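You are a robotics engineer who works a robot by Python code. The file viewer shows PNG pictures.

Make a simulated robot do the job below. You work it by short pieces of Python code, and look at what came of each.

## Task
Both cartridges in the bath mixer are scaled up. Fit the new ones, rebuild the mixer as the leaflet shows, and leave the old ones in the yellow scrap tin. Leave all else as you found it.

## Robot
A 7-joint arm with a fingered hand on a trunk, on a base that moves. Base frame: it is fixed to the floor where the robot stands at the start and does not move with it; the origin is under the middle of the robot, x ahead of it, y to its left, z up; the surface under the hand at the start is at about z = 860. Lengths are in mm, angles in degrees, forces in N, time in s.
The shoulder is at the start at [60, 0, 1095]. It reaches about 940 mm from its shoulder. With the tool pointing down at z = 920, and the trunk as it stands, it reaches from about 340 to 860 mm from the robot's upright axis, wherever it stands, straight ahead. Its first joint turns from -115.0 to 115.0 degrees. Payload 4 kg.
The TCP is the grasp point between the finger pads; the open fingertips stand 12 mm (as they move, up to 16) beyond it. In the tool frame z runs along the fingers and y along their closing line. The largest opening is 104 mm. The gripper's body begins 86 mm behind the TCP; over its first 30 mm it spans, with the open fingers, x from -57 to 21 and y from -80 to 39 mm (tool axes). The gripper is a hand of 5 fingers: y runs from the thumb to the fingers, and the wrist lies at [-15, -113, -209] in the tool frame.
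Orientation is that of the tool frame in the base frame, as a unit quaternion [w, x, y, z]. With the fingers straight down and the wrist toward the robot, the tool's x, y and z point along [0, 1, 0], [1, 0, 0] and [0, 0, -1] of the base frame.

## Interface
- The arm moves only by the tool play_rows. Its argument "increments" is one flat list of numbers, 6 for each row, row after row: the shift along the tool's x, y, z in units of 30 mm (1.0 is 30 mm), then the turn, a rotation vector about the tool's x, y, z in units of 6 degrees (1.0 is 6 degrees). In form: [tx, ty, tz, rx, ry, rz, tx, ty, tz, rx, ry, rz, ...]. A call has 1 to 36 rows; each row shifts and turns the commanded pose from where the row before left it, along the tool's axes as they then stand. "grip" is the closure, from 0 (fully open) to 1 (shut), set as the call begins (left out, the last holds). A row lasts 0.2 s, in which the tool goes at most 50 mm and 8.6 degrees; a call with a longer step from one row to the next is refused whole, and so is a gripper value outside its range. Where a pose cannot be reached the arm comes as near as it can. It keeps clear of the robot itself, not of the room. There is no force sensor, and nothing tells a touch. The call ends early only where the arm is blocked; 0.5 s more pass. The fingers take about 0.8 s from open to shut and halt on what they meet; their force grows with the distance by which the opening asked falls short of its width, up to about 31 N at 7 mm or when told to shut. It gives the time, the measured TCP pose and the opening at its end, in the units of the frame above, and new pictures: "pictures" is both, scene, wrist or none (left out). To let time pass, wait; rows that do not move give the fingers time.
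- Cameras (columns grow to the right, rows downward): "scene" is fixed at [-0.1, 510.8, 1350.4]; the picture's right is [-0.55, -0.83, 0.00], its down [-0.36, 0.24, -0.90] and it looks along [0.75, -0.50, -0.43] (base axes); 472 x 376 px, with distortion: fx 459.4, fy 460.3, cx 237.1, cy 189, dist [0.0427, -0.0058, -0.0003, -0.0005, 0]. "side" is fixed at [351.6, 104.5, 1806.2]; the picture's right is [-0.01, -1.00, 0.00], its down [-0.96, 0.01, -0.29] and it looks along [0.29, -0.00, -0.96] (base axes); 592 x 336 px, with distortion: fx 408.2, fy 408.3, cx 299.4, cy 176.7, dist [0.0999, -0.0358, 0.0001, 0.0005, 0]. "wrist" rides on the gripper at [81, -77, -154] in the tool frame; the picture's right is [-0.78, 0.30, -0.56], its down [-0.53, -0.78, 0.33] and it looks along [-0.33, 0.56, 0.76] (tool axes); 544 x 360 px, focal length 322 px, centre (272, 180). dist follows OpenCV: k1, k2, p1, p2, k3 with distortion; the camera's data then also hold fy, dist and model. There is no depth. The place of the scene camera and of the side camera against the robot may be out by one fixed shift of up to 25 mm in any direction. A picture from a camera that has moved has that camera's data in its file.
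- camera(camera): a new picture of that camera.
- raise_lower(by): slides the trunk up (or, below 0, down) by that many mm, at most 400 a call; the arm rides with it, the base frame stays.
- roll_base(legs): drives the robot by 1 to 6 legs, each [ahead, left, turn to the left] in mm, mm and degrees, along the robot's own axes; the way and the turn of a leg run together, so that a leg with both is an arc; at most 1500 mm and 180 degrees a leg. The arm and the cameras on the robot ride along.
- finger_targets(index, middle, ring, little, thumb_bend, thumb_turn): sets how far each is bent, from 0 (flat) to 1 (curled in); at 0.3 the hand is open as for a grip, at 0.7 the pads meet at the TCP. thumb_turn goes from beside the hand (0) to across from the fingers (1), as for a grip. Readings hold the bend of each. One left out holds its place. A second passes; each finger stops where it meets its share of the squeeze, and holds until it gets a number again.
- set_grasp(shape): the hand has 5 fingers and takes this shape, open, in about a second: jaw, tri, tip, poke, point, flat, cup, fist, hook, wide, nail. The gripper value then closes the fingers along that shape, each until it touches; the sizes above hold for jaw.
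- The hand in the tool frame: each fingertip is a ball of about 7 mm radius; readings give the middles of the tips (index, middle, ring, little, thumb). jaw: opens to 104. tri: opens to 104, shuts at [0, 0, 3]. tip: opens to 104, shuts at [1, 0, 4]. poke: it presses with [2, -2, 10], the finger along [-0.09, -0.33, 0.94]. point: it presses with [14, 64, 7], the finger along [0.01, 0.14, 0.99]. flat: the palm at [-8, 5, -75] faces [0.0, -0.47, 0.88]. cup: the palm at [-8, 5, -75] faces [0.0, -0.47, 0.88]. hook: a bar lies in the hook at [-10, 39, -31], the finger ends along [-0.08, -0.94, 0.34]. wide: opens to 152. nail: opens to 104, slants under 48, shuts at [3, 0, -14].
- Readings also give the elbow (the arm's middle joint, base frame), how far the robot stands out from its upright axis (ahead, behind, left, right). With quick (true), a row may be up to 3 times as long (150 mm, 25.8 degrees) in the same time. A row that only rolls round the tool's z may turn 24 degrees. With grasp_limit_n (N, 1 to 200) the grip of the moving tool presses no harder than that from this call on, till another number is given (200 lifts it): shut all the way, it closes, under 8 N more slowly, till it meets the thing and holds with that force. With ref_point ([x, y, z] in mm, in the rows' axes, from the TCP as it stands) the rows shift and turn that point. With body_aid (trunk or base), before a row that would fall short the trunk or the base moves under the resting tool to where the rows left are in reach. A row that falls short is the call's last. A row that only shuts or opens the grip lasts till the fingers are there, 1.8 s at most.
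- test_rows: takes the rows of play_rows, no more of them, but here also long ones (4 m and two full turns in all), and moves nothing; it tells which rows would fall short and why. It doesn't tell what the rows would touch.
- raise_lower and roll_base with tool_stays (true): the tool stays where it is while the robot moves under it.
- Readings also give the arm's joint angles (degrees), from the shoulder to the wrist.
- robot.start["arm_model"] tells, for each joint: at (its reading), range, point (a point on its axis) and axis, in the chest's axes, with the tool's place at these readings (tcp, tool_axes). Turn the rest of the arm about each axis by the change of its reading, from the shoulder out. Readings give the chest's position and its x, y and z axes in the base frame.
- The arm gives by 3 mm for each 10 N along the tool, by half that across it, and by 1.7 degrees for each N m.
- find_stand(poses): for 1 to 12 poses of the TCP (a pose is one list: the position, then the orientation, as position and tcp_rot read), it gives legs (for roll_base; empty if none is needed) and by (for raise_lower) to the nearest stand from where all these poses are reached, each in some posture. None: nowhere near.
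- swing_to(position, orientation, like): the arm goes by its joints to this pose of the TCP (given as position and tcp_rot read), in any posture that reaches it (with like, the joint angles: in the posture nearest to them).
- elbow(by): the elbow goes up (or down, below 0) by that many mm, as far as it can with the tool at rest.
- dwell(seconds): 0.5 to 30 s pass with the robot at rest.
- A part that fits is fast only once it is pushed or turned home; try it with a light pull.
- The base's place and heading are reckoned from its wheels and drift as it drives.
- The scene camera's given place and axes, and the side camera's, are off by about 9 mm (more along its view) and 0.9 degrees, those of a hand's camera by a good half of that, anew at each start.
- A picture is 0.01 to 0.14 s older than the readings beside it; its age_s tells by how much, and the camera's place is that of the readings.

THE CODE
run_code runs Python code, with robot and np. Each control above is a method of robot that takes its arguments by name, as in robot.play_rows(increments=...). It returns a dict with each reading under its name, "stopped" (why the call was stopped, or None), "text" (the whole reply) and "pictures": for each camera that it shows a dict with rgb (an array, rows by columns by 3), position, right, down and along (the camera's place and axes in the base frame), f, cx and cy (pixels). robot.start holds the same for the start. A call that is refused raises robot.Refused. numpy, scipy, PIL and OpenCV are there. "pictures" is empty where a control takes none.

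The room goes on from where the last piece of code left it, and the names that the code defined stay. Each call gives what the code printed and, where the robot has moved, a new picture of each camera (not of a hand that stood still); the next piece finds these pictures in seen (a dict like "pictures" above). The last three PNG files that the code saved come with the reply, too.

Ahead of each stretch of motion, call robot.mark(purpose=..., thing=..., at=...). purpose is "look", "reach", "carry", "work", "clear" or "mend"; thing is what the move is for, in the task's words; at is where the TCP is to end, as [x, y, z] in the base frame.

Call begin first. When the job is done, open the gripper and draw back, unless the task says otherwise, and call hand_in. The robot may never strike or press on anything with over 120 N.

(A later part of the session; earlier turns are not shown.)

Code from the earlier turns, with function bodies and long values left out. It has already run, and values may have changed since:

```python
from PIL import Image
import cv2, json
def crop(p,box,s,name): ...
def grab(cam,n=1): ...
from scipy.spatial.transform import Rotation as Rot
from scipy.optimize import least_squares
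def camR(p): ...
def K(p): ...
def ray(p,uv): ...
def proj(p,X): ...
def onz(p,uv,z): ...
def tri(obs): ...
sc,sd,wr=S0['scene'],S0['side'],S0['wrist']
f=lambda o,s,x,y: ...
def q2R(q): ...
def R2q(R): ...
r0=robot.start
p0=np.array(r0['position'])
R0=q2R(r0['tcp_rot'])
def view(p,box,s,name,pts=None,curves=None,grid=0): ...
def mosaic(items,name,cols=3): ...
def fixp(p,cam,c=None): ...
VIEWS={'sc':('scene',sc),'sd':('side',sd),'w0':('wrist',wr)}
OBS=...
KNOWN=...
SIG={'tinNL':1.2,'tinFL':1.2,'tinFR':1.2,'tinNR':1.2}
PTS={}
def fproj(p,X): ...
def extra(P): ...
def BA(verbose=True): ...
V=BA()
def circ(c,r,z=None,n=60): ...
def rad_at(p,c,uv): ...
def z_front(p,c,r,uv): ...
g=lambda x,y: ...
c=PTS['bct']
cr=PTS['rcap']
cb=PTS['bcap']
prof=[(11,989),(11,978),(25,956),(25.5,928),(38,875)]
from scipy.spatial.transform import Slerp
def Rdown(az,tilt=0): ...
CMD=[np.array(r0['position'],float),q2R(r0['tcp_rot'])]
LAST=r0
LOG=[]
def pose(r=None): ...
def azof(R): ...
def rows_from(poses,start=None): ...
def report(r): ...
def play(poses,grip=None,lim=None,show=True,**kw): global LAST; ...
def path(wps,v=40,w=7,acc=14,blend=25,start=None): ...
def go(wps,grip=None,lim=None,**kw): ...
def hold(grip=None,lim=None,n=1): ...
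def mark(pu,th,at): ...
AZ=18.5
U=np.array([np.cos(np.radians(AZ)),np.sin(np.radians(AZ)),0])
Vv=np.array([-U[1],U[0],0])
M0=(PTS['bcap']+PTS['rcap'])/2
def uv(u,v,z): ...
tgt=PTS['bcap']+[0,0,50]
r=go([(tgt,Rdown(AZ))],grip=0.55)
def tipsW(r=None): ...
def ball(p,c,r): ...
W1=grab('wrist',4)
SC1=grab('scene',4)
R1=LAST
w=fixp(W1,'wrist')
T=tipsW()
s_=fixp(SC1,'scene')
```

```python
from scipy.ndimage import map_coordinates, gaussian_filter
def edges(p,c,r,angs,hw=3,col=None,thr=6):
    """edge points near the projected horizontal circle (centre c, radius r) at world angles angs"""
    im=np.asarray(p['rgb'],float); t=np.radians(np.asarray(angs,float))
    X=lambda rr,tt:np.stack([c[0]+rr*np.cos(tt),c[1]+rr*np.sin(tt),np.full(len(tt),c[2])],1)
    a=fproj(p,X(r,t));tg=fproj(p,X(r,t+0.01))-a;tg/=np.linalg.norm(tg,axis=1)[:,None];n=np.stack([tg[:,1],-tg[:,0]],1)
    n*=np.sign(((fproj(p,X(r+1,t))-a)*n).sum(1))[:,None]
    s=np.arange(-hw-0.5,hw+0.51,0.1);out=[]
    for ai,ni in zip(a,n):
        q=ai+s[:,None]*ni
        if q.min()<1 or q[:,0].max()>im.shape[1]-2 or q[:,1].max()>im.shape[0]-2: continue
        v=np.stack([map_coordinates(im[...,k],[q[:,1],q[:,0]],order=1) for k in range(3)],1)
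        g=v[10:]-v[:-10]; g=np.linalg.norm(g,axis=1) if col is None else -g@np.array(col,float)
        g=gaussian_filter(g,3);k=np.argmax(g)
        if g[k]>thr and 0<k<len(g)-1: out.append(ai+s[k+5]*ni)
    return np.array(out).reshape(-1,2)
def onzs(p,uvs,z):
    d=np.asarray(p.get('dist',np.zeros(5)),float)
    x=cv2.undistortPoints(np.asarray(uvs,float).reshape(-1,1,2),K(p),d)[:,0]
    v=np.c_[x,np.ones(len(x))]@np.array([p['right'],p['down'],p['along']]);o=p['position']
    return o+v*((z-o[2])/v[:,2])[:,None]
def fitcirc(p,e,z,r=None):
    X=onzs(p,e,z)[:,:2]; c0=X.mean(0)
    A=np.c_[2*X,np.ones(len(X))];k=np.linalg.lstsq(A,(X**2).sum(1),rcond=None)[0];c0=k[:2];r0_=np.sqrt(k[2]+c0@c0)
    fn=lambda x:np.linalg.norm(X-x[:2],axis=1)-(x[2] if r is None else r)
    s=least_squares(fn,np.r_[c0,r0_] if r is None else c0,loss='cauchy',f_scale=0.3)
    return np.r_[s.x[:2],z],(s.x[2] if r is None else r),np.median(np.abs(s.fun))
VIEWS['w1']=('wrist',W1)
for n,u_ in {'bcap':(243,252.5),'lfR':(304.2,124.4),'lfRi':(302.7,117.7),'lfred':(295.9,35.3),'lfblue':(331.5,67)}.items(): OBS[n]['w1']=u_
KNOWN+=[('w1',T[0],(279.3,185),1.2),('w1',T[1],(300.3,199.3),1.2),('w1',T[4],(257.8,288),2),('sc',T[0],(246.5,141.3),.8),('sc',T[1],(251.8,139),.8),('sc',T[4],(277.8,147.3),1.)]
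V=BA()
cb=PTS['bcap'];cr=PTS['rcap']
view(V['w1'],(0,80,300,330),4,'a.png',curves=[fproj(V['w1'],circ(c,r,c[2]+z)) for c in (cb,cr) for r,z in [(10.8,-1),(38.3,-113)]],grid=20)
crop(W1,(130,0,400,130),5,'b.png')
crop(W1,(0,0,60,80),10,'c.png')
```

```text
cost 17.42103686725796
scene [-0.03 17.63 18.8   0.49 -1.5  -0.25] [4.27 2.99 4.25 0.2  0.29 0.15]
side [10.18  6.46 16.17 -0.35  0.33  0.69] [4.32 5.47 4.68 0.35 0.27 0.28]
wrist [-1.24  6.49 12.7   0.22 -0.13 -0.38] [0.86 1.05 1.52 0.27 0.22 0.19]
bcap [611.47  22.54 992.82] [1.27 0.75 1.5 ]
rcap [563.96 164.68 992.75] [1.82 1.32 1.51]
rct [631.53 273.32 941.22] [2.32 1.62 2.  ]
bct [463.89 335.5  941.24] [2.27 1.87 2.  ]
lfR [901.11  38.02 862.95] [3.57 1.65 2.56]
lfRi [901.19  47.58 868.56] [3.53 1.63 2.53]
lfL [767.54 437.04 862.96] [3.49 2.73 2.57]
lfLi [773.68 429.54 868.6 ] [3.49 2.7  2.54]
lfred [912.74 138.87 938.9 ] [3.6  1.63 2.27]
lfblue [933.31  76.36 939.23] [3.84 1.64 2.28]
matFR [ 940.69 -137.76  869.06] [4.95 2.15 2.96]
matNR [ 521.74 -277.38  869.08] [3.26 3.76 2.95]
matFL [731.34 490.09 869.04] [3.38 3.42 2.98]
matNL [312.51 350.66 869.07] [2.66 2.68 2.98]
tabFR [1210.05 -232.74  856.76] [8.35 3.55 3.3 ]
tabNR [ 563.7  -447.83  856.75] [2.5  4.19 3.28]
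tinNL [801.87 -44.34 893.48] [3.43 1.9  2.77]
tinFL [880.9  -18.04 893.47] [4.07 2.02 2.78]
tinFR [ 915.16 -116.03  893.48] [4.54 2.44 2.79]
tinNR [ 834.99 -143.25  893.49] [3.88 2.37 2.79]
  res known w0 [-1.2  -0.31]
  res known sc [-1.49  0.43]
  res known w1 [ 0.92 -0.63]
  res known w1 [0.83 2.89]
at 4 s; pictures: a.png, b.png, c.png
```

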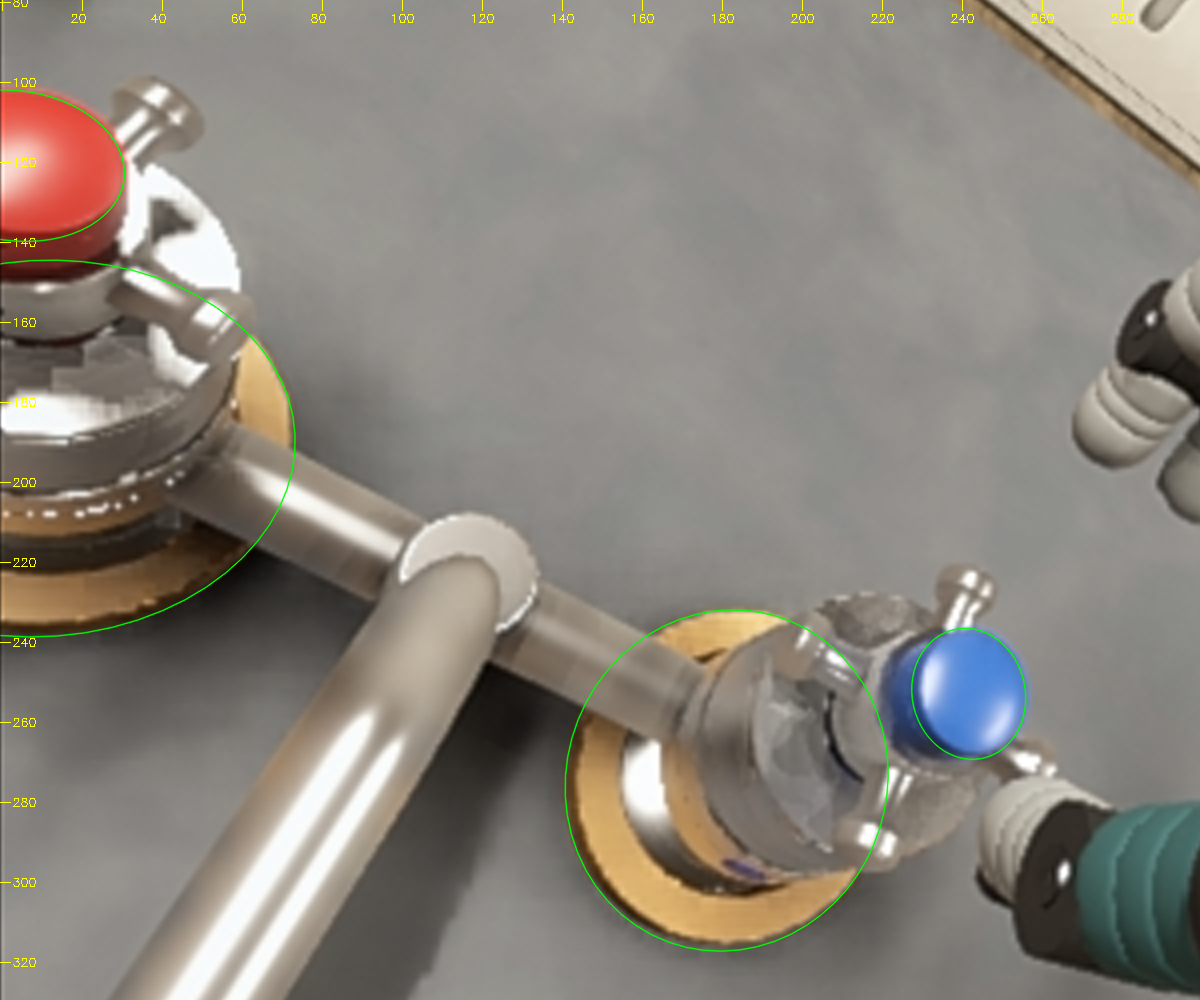

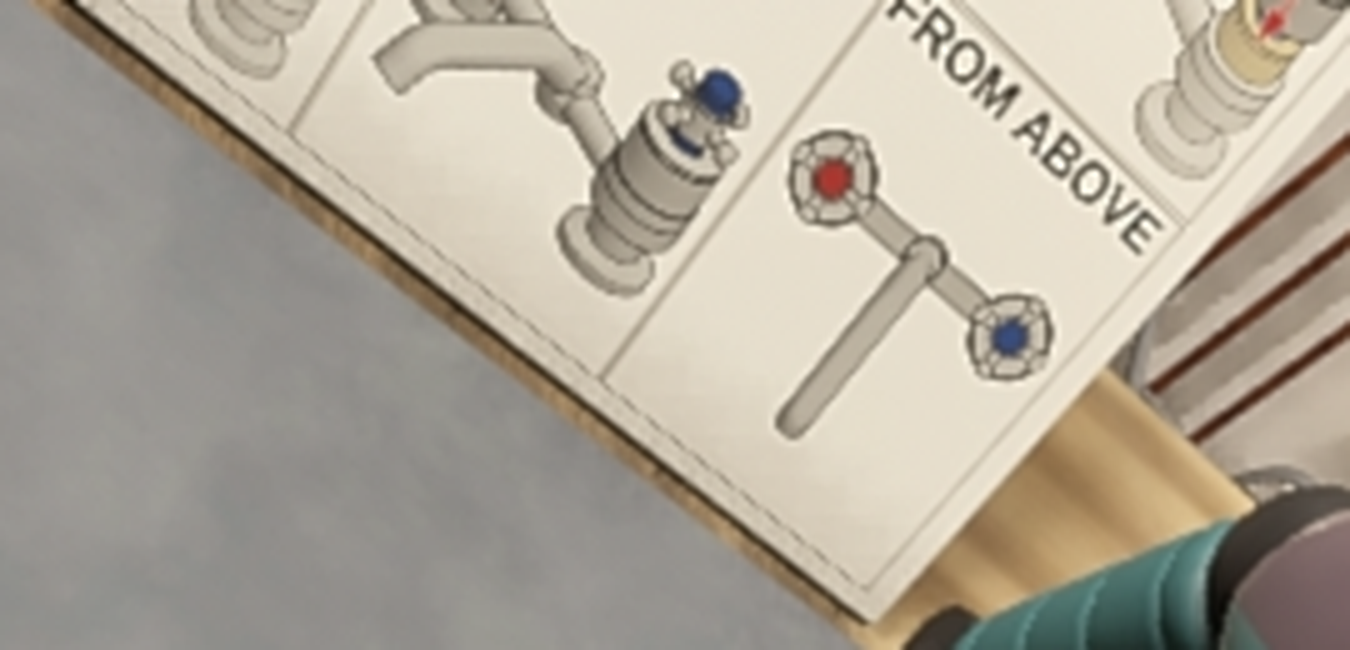

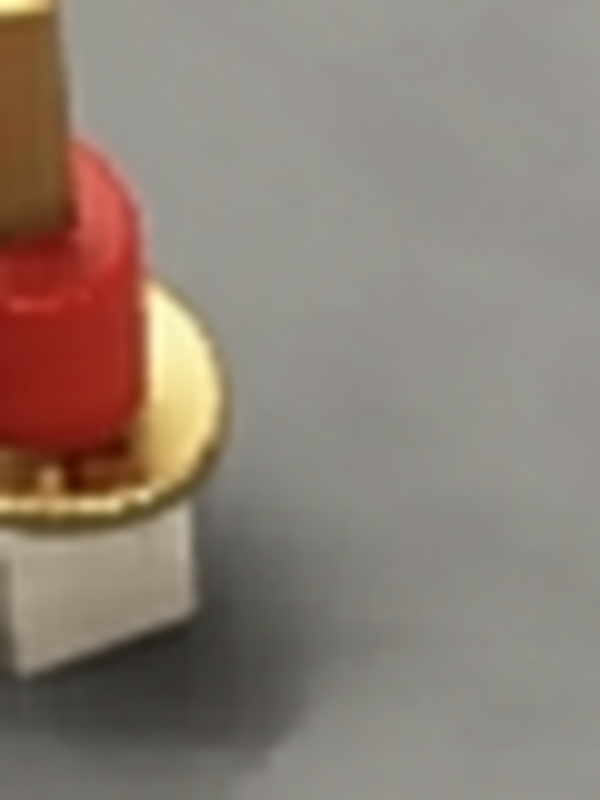

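```python
M0=(PTS['bcap']+PTS['rcap'])/2
def err(): return pose()[0]-CMD[0]
E=err()
tgt=np.array([cb[0],cb[1],992.3])
mark('reach','blue cap',tgt)
r=go([(tgt+[0,0,22]-E,None,20),(tgt-E,None,10)],grip=0.64); print(r['fingertips'],r['bend'])
def look(name=None,n=3):
    W=grab('wrist',n);S=grab('scene',n)
    W['r']={k:v for k,v in LAST.items() if k!='pictures'};S['r']=W['r']
    if name: SN[name]=(W,S)
    return fixp(W,'wrist'),fixp(S,'scene')
SN={}
def showhand(w,s,curves3=[],ws=6,tipsi=(0,1,4)):
    T=tipsW()
    view(w,(170,150,350,330),ws,'a.png',curves=[ball(w,T[i],7) for i in tipsi]+[fproj(w,c) for c in curves3],grid=10)
    c=fproj(s,pose()[0])[0].round()
    view(s,(c[0]-45,c[1]-35,c[0]+45,c[1]+55),10,'b.png',curves=[fproj(s,c_) for c_ in curves3],grid=10)
w,s=look('w2'); showhand(w,s,[circ(cb,10.8,cb[2]-0.5)])
```

```text
t 5.4 pos [610.5  23.5 992.4] az 18.5 err [-1.58 -0.37  2.01] [ 0.25 -0.04 -0.02] w 37.3 stop None
[[7.9, 25.1, 3.9], [-8.4, 26.4, 3.8], [-24.3, -7.1, -55.5], [-36.2, -8.4, -60.8], [-0.9, -26.7, 3.5]] [0.55, 0.55, 0.95, 0.96, 0.55, 1.0]
at 5 s; pictures: scene, wrist, side, a.png, b.png
```

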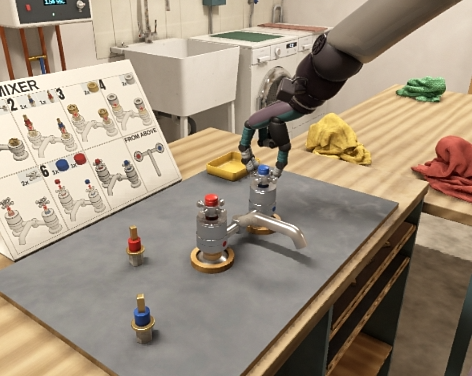

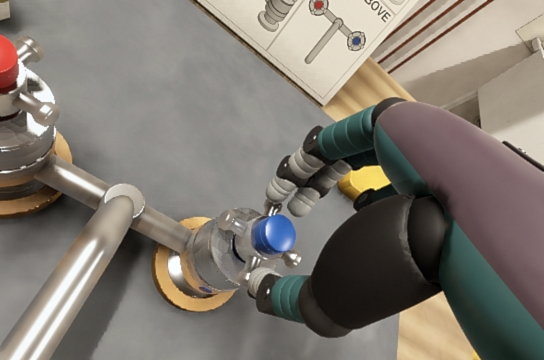

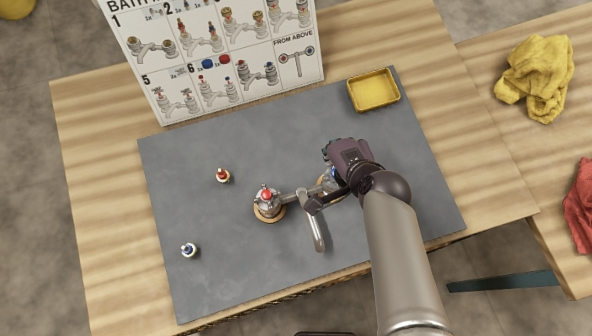

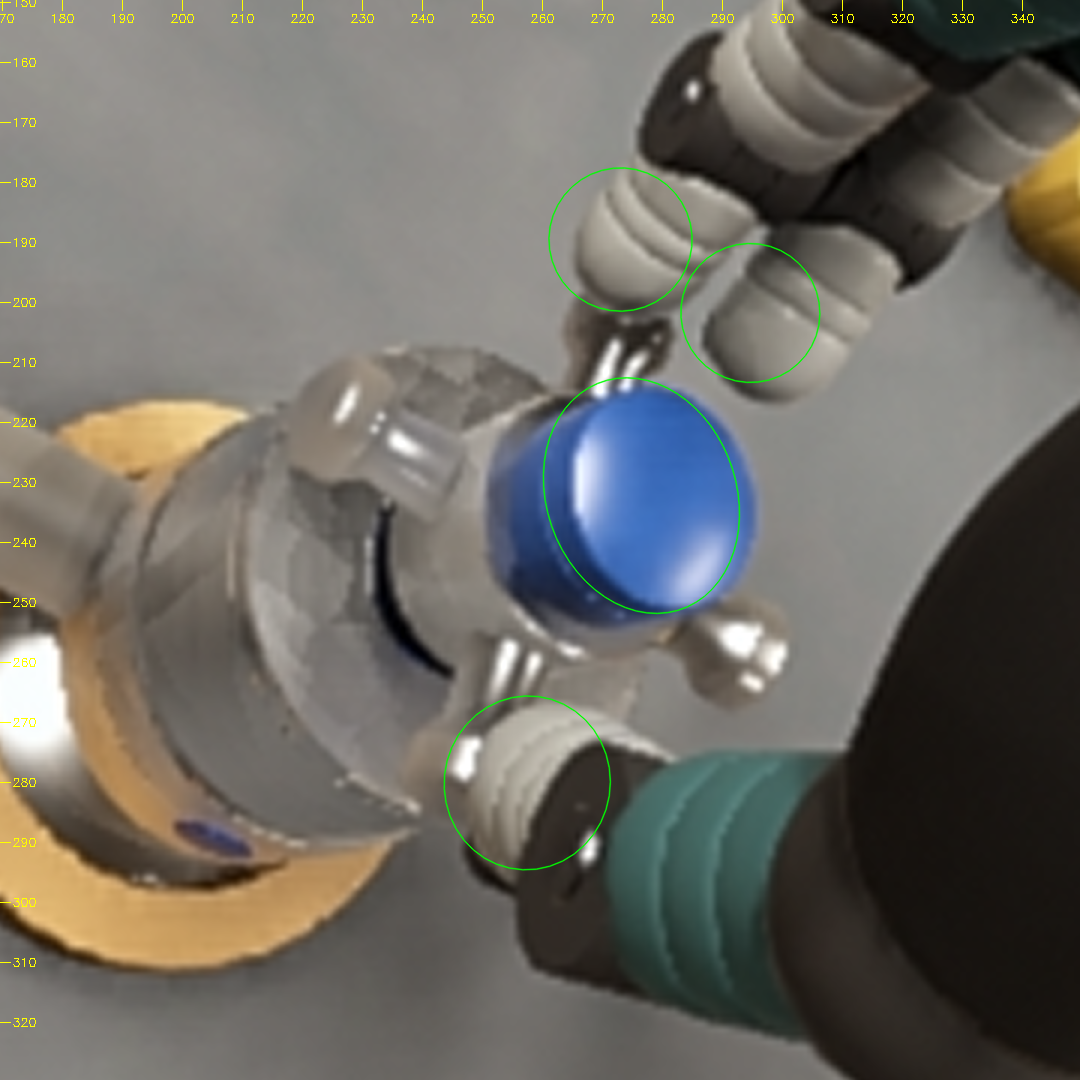

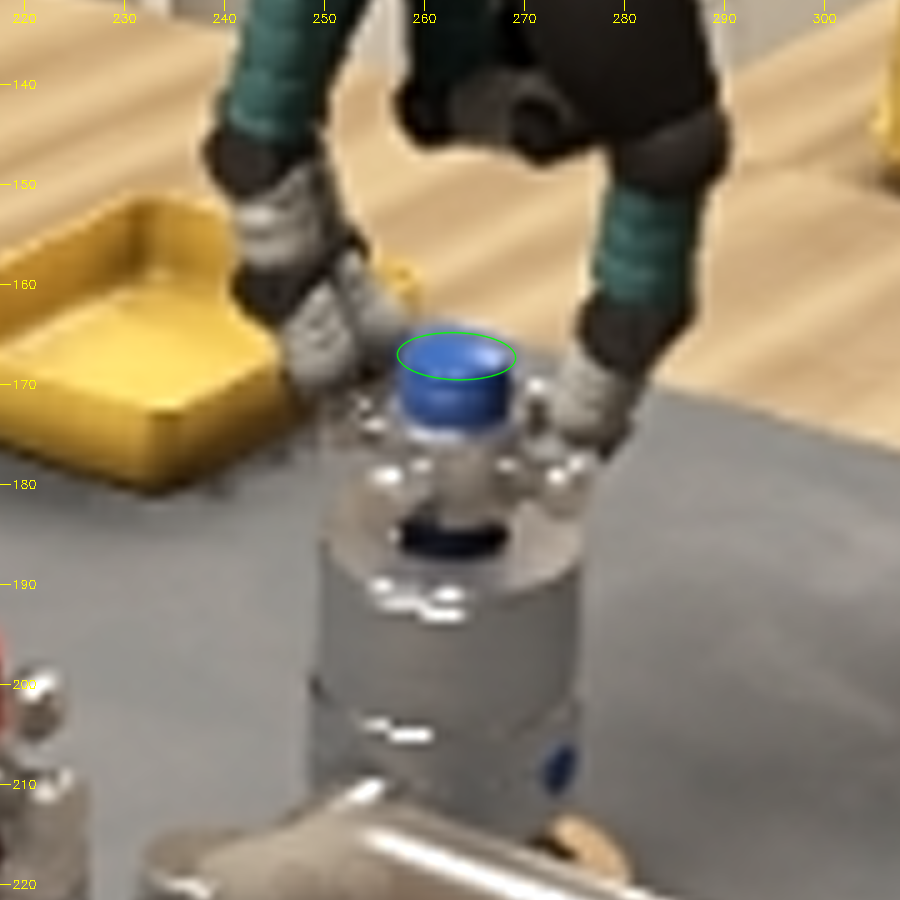

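```python
for W,r in [(wr,r0),(W1,R1),(SN['w2'][0],SN['w2'][0]['r'])]:
    p,R=pose(r); print(R.T@(W['position']-p), np.degrees(Rot.from_matrix((camR(W)@R)@(camR(wr)@R0).T).as_rotvec()), W['position'])
print(LAST['text'])
for i in range(3):
    q=robot.camera(camera='wrist')['pictures']['wrist']; print(q['position'],q['along'],q['age_s'])
print(seen['wrist']['position'])
```

```text
[  84.1   -77.94 -154.48] [0. 0. 0.] [ 460.6  -48.2 1276.9]
[  84.7   -77.12 -153.13] [0.08 0.   0.04] [ 509.7   82.1 1195.6]
[  82.2   -77.21 -153.84] [ 0.07 -0.06  0.14] [ 511.1   76.3 1146.4]
time_s: 5.4
position: [610.5, 23.5, 992.4]
tcp_rot: [-0.001, 0.584, 0.811, 0.002]
width: 37.3
shape: tri
bend: [0.55, 0.55, 0.95, 0.96, 0.55, 1.0]
fingertips: [[7.9, 25.1, 3.9], [-8.4, 26.4, 3.8], [-24.3, -7.1, -55.5], [-36.2, -8.4, -60.8], [-0.9, -26.7, 3.5]]
joint angles: [7.0, 27.7, 4.3, 97.9, 31.1, 22.6, -47.8]
elbow: [221.1, -19.4, 1406.5]
joints allow a turn about the tool's z of: [170.0, -130.0]
trunk travel left (down, up): [-675.0, 315.0]
robot x, y, heading: [-0.3, 1.2, -0.1]
stands out: [676.0, 276.0, 276.0, 276.0]
chest position: [1.4, 0.2, 1095.4]
chest axes: [[1.0, 0.0, -0.0015], [0.0, 1.0, -0.0006], [0.0015, 0.0006, 1.0]]
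[ 511.1   76.3 1146.4] [ 0.63 -0.14 -0.76] 0.038
[ 511.1   76.3 1146.4] [ 0.63 -0.14 -0.76] 0.038
[ 511.1   76.3 1146.4] [ 0.63 -0.14 -0.76] 0.038
[ 511.1   76.3 1146.4]
at 5 s; pictures: none, as the robot has not moved
```

```python
dR=Rdown(0)@R0.T; print(np.degrees(Rot.from_matrix(dR).as_rotvec()))
for i,(r,p,R) in enumerate(LOG):
    LOG[i]=(r,p0+dR@(p-p0),dR@R); print(pose(r)[0]-LOG[i][1],np.degrees(Rot.from_matrix(pose(r)[1]@LOG[i][2].T).as_rotvec()))
off=np.mean([pose(r)[0]-p for r,p,R in LOG]+[np.zeros(3)],0); print(off)
LOG=[(r,p+off,R) for r,p,R in LOG]
CMD[0],CMD[1]=LOG[-1][1].copy(),LOG[-1][2].copy()
MP=np.array([83.7,-77.4,-153.8])
MR=Rot.from_matrix([camR(W)@pose(r)[1] for W,r in [(wr,r0),(W1,R1),(SN['w2'][0],SN['w2'][0]['r'])]]).mean().as_matrix()
def toolest(W,r,cmd=None):
    p,R=pose(r); Rc=camR(W).T@MR
    Rs=[R,Rc,Rc]+([cmd[1]] if cmd is not None else [])
    Rm=Rot.from_matrix(Rs).mean().as_matrix()
    ps=[p,W['position']-Rm@MP]+([cmd[0]] if cmd is not None else [])
    return np.mean(ps,0),Rm
def wview(W,tp):
    q=dict(W); q['tool']=tp; q['position']=tp[0]+tp[1]@MP; q['right'],q['down'],q['along']=MR@tp[1].T; return q
VIEWS['w0']=('wrist',wview(wr,toolest(wr,r0,(p0+off,Rdown(0)))))
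VIEWS['w1']=('wrist',wview(W1,toolest(W1,R1,LOG[0][1:])))
VIEWS['w2']=('wrist',wview(SN['w2'][0],toolest(SN['w2'][0],LAST,CMD)))
VIEWS['T']=('wrist',wview(wr,(np.zeros(3),np.eye(3))))   # the tool frame itself
t0_,t1_,t2_=[np.array(r['fingertips']) for r in (r0,R1,LAST)]
def W_(v,x): tp=VIEWS[v][1]['tool']; return tp[0]+tp[1]@x
KNOWN=[('T',t0_[0],(293.7,151.8),1.2),('T',t0_[1],(313,166),1.2),('T',t0_[2],(335,176),1.2),
 ('T',t1_[0],(279.3,185),1.2),('T',t1_[1],(300.3,199.3),1.2),('T',t1_[4],(257.8,288),2.5),
 ('T',t2_[0],(277,189.7),1.2),('T',t2_[1],(298.3,205),1.2),('T',t2_[4],(261.3,281),2.5),
 ('sc',W_('w0',t0_[0]),(334.5,88),1.),('sc',W_('w0',t0_[4]),(390,101),1.5),('sc',W_('w0',t0_[1]),(340.7,87.7),1.),('sc',W_('w0',t0_[2]),(347.5,84),1.),
 ('sc',W_('w1',t1_[0]),(246.5,141.3),.8),('sc',W_('w1',t1_[1]),(251.8,139),.8),('sc',W_('w1',t1_[4]),(277.8,147.3),1.)]
w=fixp(VIEWS['w2'][1],'wrist')
mosaic([(w,tuple(np.round(fproj(w,PTS[n])[0])),15,12,fproj(w,PTS[n])) for n in ['lfR','lfred','lfblue']],'b.png')
```

```text
[ 0.   -0.16  0.  ]
[-0.85 -1.33  1.71] [ 0.25  0.12 -0.01]
[-1.96 -0.37  1.8 ] [ 0.25  0.12 -0.01]
[-0.93 -0.57  1.17]
at 5 s; pictures: b.png
```

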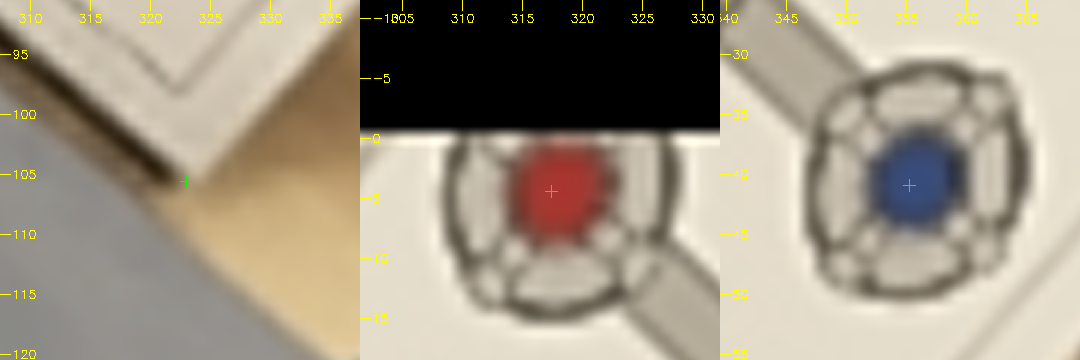

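```python
for n,u_ in {'bcap':(279.7,232.7),'lfR':(323.7,105.9),'lfRi':(322.3,98.6),'lfred':(318,4.2),'lfblue':(355.9,40.5)}.items(): OBS[n]['w2']=u_
OBS['rcap']['w1']=(6,119.5); SIG['rcap']=0.8
V=BA()
cb=PTS['bcap'];cr=PTS['rcap']
tp=VIEWS['w2'][1]['tool']; print(tp[0],CMD[0],tp[1].T@(cb-tp[0]))
for v in ['w0','w1','w2']:
    for nm,c,an in [('b',cb,np.arange(0,360,5)),('r',cr,np.arange(0,360,5))]:
        e=edges(V[v],[c[0],c[1],881],37.5,an,hw=3,col=(1,0,-1),thr=12)
        if len(e)>8: print(v,nm,len(e),fitcirc(V[v],e,881),fitcirc(V[v],e,877))
```

```text
cost 18.93936752035545
scene [-1.35 18.75 15.64  0.45 -1.54 -0.25] [4.09 2.96 4.12 0.19 0.28 0.14]
side [ 9.58  5.61 13.52 -0.3   0.34  0.68] [4.23 5.24 4.56 0.34 0.27 0.27]
wrist [-1.99  5.82 11.79  0.27 -0.11 -0.41] [0.84 1.05 1.42 0.25 0.19 0.19]
bcap [611.41  23.01 992.59] [1.32 0.81 1.47]
rcap [564.3  165.54 992.55] [1.32 1.01 1.49]
rct [631.93 274.62 940.41] [2.24 1.54 1.96]
bct [463.63 337.17 940.43] [2.13 1.81 1.96]
lfR [902.16  38.24 862.13] [3.51 1.57 2.43]
lfRi [902.23  47.76 867.79] [3.48 1.55 2.4 ]
lfL [768.19 438.85 862.13] [3.42 2.6  2.45]
lfLi [774.33 431.33 867.81] [3.42 2.57 2.41]
lfred [913.34 139.76 938.87] [3.47 1.53 2.04]
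lfblue [933.9   77.12 939.37] [3.7  1.54 2.06]
matFR [ 941.54 -138.04  868.48] [4.81 2.19 2.94]
matNR [ 521.14 -277.93  868.49] [3.15 3.73 2.92]
matFL [731.82 491.97 868.45] [3.35 3.26 2.95]
matNL [311.56 352.28 868.49] [2.54 2.64 2.95]
tabFR [1211.61 -233.57  856.25] [8.06 3.51 3.24]
tabNR [ 563.26 -448.93  856.23] [2.5  4.21 3.23]
tinNL [802.4  -44.27 892.96] [3.42 1.92 2.72]
tinFL [881.65 -17.94 892.95] [4.04 2.02 2.74]
tinFR [ 915.98 -116.23  892.96] [4.49 2.47 2.75]
tinNR [ 835.59 -143.49  892.97] [3.85 2.41 2.75]
  res known T [ 1.27 -0.02]
  res known T [ 0.05 -0.92]
  res known T [0.02 1.79]
  res known T [-0.42  1.4 ]
  res known T [-0.36 -1.88]
  res known sc [-1.54  0.17]
[611.1   22.9  992.25] [611.52  23.3  991.77] [ 0.01  0.33 -0.34]
w0 b 45 (array([610.88,  22.29, 881.  ]), np.float64(37.422060951372934), np.float64(0.17116527271421944)) (array([612.43,  23.09, 877.  ]), np.float64(37.81194825635982), np.float64(0.17231319533290446))
w1 b 46 (array([611.98,  22.95, 881.  ]), np.float64(37.47217682950193), np.float64(0.18300182801925757)) (array([613.29,  22.23, 877.  ]), np.float64(37.96696650865177), np.float64(0.18525608923619785))
w1 r 17 (array([564.19, 165.87, 881.  ]), np.float64(37.607481255187665), np.float64(0.14460068882992516)) (array([564.86, 167.06, 877.  ]), np.float64(38.115383128732205), np.float64(0.14391152978421928))
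w2 b 40 (array([612.36,  22.53, 881.  ]), np.float64(37.562176919428644), np.float64(0.12052906200099756)) (array([613.92,  21.74, 877.  ]), np.float64(38.155879502730464), np.float64(0.1227195870195672))
w2 r 14 (array([564.72, 165.66, 881.  ]), np.float64(37.10311400706059), np.float64(0.10797505419222375)) (array([565.52, 167.13, 877.  ]), np.float64(37.692001476770685), np.float64(0.10907694495537612))
at 5 s; pictures: none, as the robot has not moved
```

```python
def look(name=None,n=3,free=True):
    W=grab('wrist',n);S=grab('scene',n)
    r={k:v for k,v in LAST.items() if k!='pictures'}
    W=wview(W,toolest(W,r,(CMD[0].copy(),CMD[1].copy()) if free else None));W['r']=r;W['cmd']=(CMD[0].copy(),CMD[1].copy())
    if name: SN[name]=(W,S)
    return fixp(W,'wrist'),fixp(S,'scene')
def showhand(w,s,curves3=[],ws=6,tipsi=(),box=(170,150,350,330),name=('a.png','b.png')):
    tp=w['tool'];T=np.array(w['r']['fingertips'])@tp[1].T+tp[0]
    view(w,box,ws,name[0],curves=[ball(w,T[i],7) for i in tipsi]+[fproj(w,c) for c in curves3],grid=10)
    c=fproj(s,tp[0])[0].round()
    view(s,(c[0]-45,c[1]-30,c[0]+45,c[1]+60),9,name[1],curves=[fproj(s,c_) for c_ in curves3],grid=10)
G={}
r=hold(grip=1,lim=20); print(r['fingertips'])
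w,s=look('bcap_grip',free=False); G['bcap']=(CMD[0].copy(),CMD[1].copy())
showhand(w,s,name=('c.png','b.png'))
mark('work','blue cap',CMD[0]+[0,0,26])
r=go([(CMD[0]+[0,0,12],None,3),(CMD[0]+[0,0,26],None,7)]); print(r['fingertips'])
w,s=look('bcap_up'); showhand(w,s)
```

```text
t 7.2 pos [610.8  23.9 992.2] az 18.5 err [-0.72  0.6   0.43] [ 0.28 -0.04 -0.01] w 12.8 stop None
[[9.9, 12.2, 3.7], [-9.0, 13.8, 3.9], [-25.3, -7.3, -61.3], [-35.6, -7.0, -67.3], [-1.0, -15.6, 1.3]]
t 9.4 pos [ 610.    20.9 1017.8] az 18.5 err [-1.52 -2.4   0.03] [ 0.25  0.12 -0.01] w 12.8 stop None
[[9.3, 12.1, 4.2], [-8.9, 11.9, 2.7], [-26.2, -4.6, -65.7], [-36.6, -4.5, -69.8], [-0.5, -16.4, 1.7]]
at 9 s; pictures: scene, wrist, side, c.png, a.png, b.png
```

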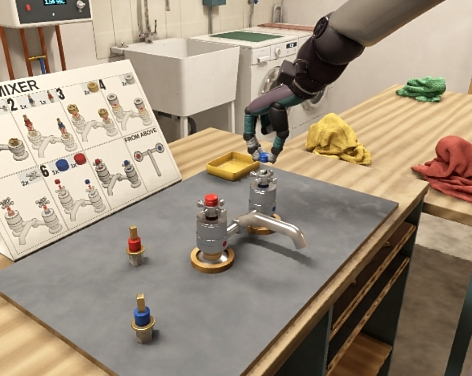

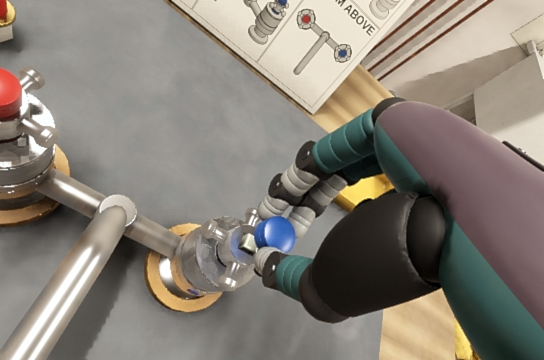

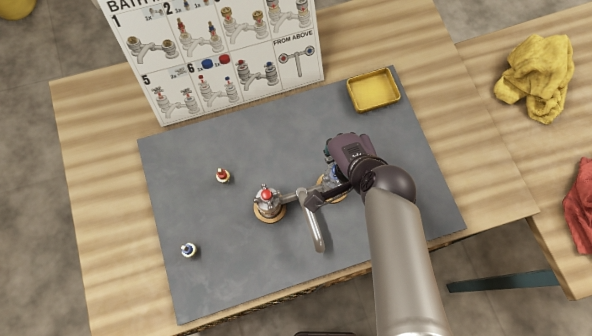

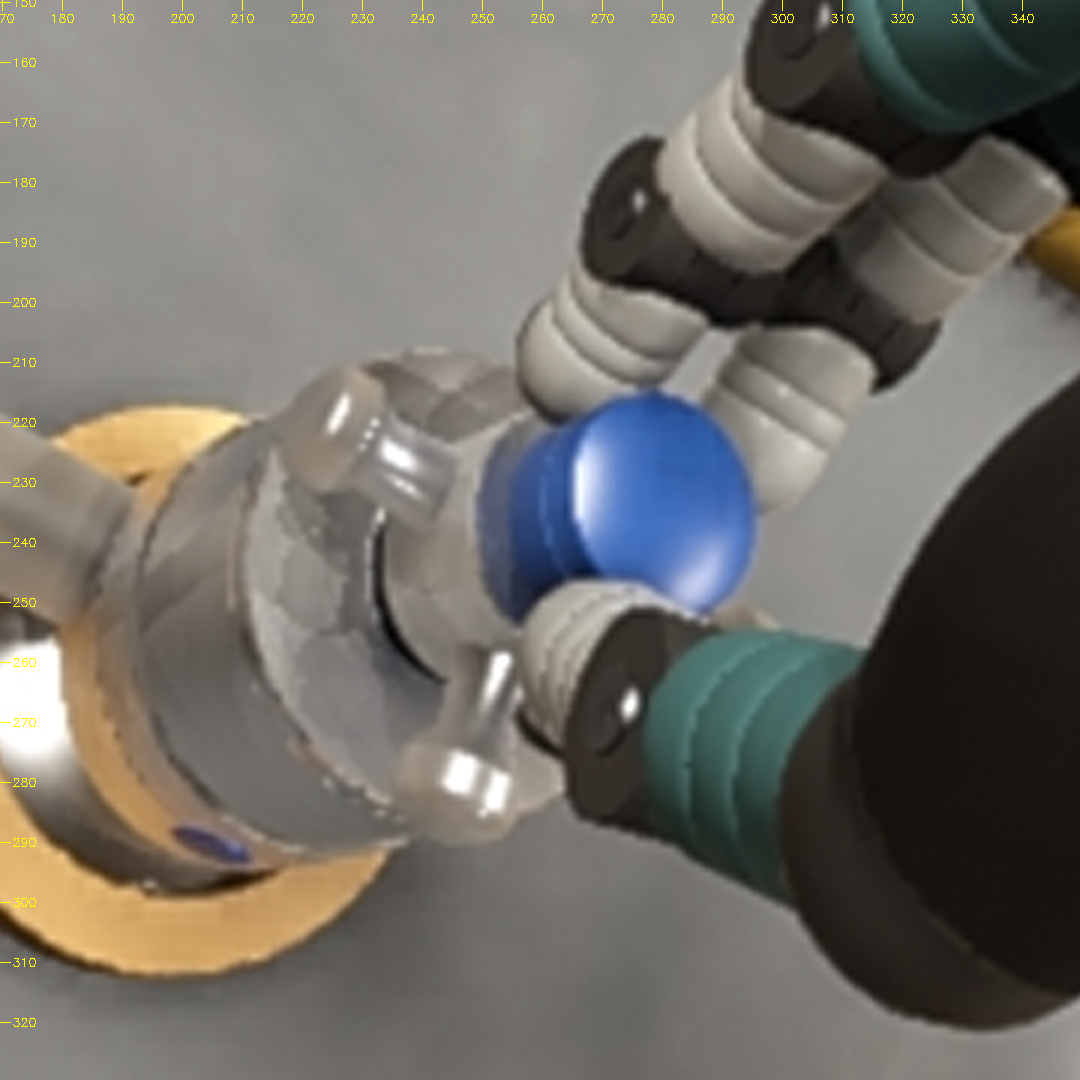

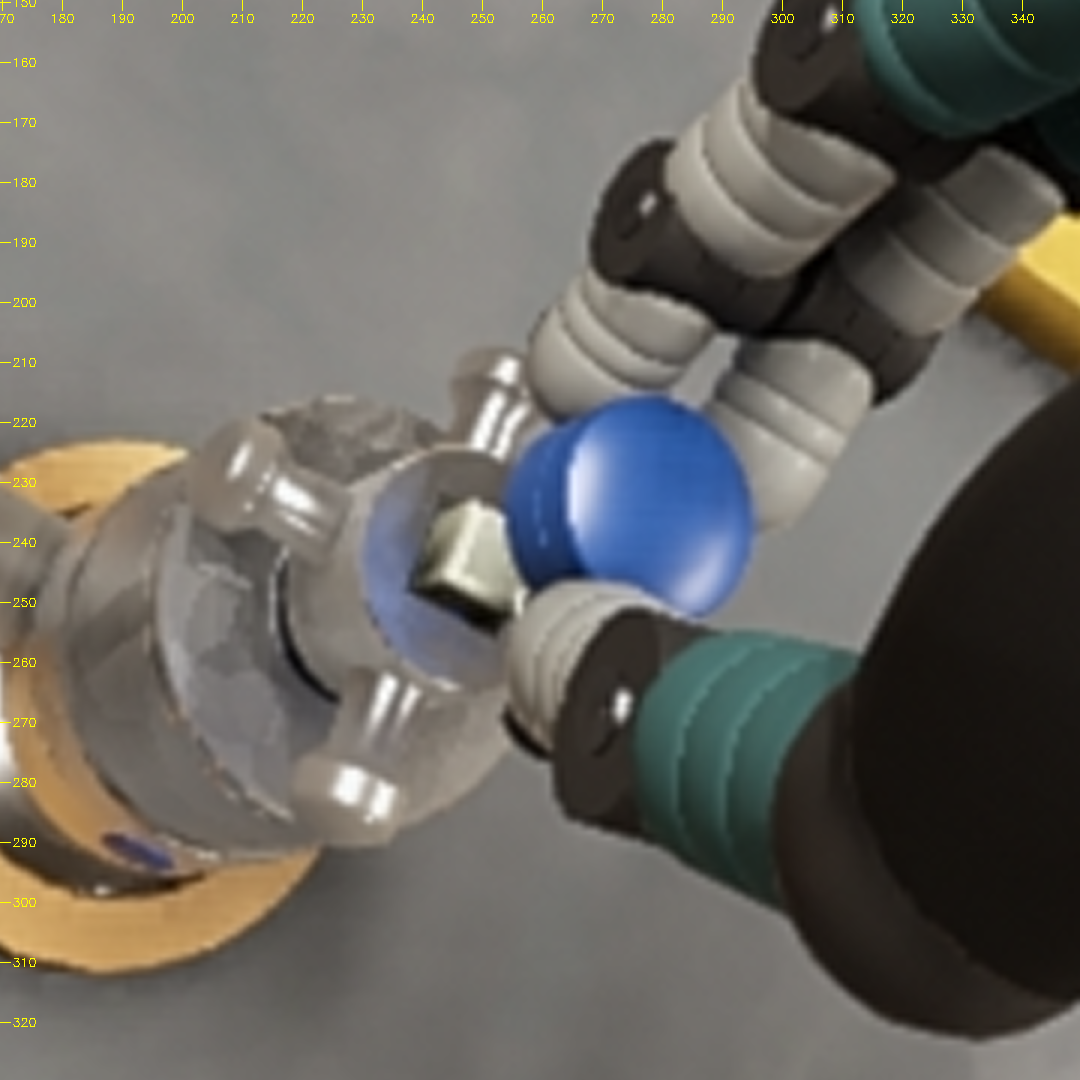

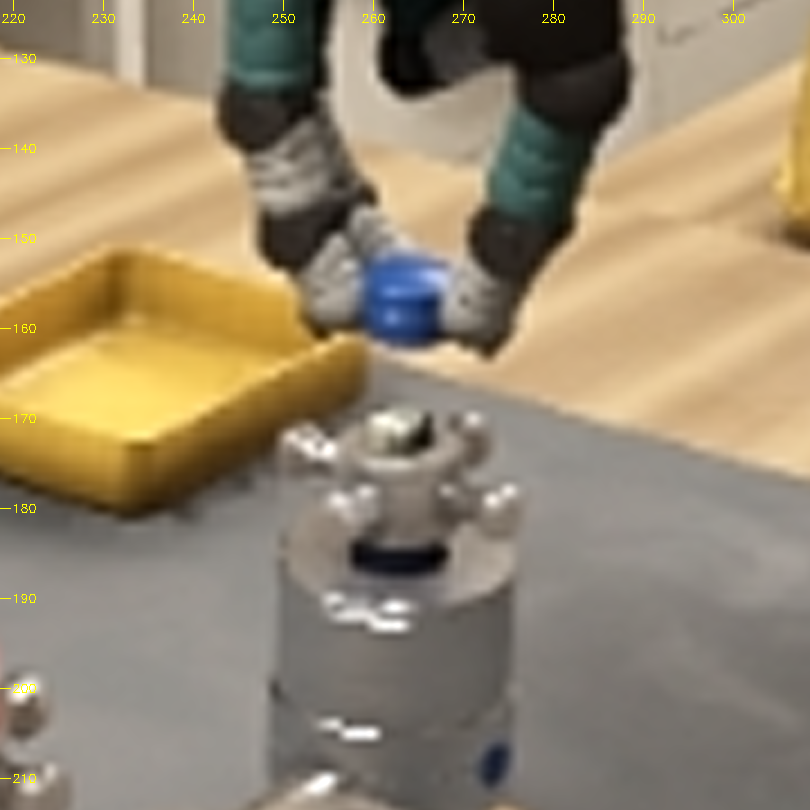

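```python
M0=(PTS['bcap']+PTS['rcap'])/2; ZM=869.
SP={'bcap':uv(-110,-245,0),'bhandle':uv(0,-255,0),'bshroud':uv(-110,-160,0),'bnut':uv(0,-165,0),
    'rcap':uv(-125,190,0),'rhandle':uv(125,-10,0),'rshroud':uv(-125,105,0),'rnut':uv(125,75,0)}
def at(q,z): return np.array([q[0],q[1],z],float)
tgt=at(SP['bcap'],882)
mark('carry','blue cap',tgt)
r=go([(at(CMD[0]+(tgt-CMD[0])*0.3,1020),None),(at(tgt,930),None),(at(tgt,895),None,22),(tgt,None,7)]); print(r['fingertips'])
w,s=look('bcap_down'); showhand(w,s)
```

```text
t 12.2 pos [ 561.7 -174.8  884.4] az 18.6 err [ 0.42 -1.83  2.4 ] [ 0.21 -0.13  0.05] w 13.3 stop None
[[9.1, 11.3, 4.4], [-8.9, 11.9, 2.7], [-26.2, -4.6, -65.7], [-36.6, -4.5, -69.8], [-0.5, -16.2, 1.6]]
at 12 s; pictures: scene, wrist, side, a.png, b.png
```

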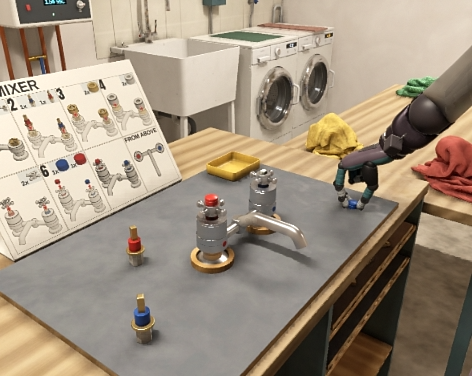

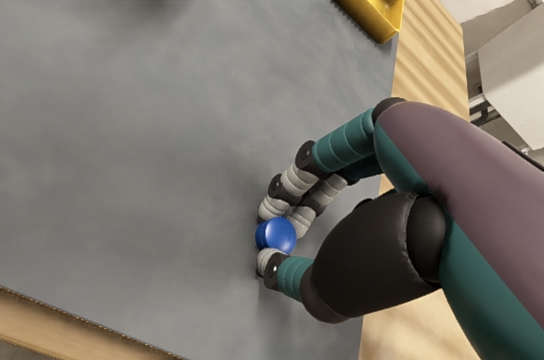

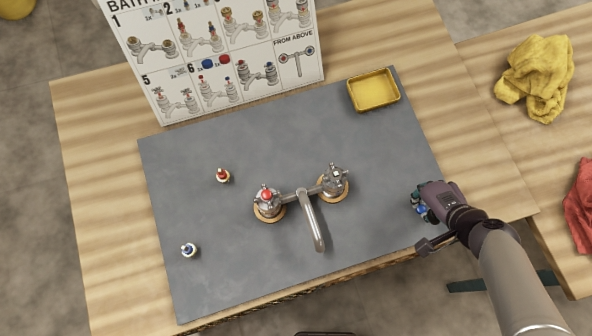

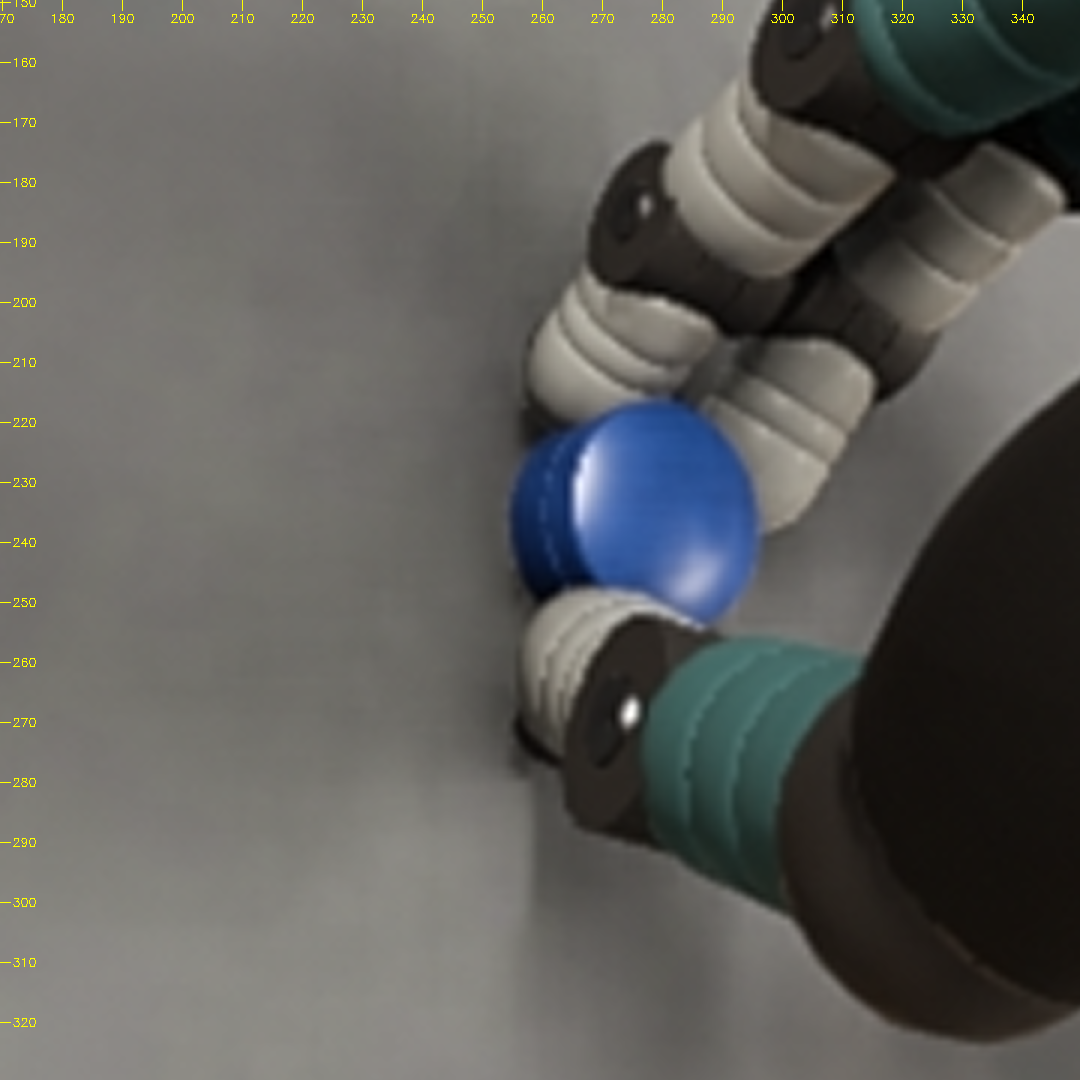

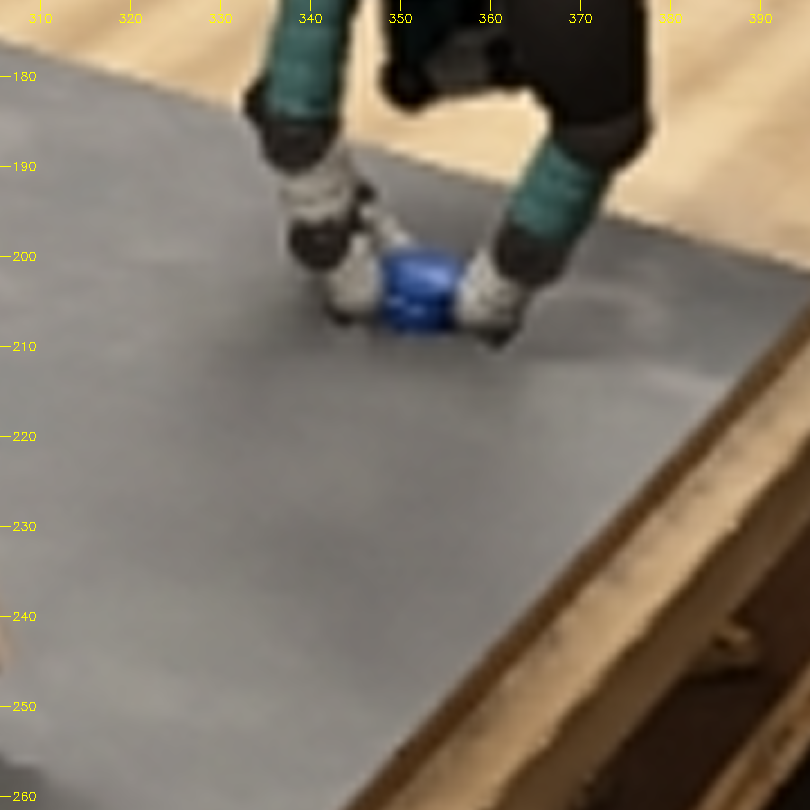

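```python
def ledges(p,A,B,n=40,hw=3,col=(1,0,-1),thr=10):
    im=np.asarray(p['rgb'],float); t=np.linspace(0.02,0.98,n)[:,None]; X=A+(B-A)*t
    ok=(X-p['position'])@p['along']>30; X=X[ok]
    if not len(X): return np.zeros((0,2))
    a=fproj(p,X);tg=fproj(p,X+(B-A)*1e-3)-a;tg/=np.linalg.norm(tg,axis=1)[:,None];nn=np.stack([tg[:,1],-tg[:,0]],1)
    cen=(PTS['matFR']+PTS['matNL'])/2
    nn*=np.sign(((a-fproj(p,X+(cen-X)*1e-3))*nn).sum(1))[:,None]
    s=np.arange(-hw-0.5,hw+0.51,0.1);out=[]
    for ai,ni in zip(a,nn):
        q=ai+s[:,None]*ni
        if q.min()<1 or q[:,0].max()>im.shape[1]-2 or q[:,1].max()>im.shape[0]-2: continue
        v=np.stack([map_coordinates(im[...,k],[q[:,1],q[:,0]],order=1) for k in range(3)],1)
        if abs(v[0,0]-v[0,2])>14 or v[0].mean()<85 or v[0].mean()>175: continue
        g=np.linalg.norm(v[10:]-v[:-10],axis=1); g=gaussian_filter(g,3);k=np.argmax(g)
        if g[k]>thr and 0<k<len(g)-1 and v[-1,0]-v[-1,2]>25: out.append(ai+s[k+5]*ni)
    return np.array(out).reshape(-1,2)
VIEWS['w3']=('wrist',SN['bcap_down'][0]); VIEWS['w2b']=('wrist',SN['bcap_up'][0])
EDG=[('matFR','matNR'),('matNR','matNL'),('matNL','matFL'),('matFL','matFR')]
ims=[]
for v in ['w0','w1','w2','w3']:
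    p=fixp(VIEWS[v][1],'wrist'); e=np.vstack([ledges(p,PTS[a],PTS[b],hw=4) for a,b in EDG])
    ims.append(view(p,(0,0,544,360),1.2,None,pts=e if len(e) else None))
Image.fromarray(np.vstack([np.hstack(ims[:2]),np.hstack(ims[2:])])).save('a.png')
p=fixp(VIEWS['w3'][1],'wrist')
view(p,(320,0,480,100),6,'b.png',pts=fproj(p,[PTS[n] for n in ['tinNR','tinFR','tinNL','matFR','tabFR']]),grid=10)
```

```text
at 12 s; pictures: a.png, b.png
```

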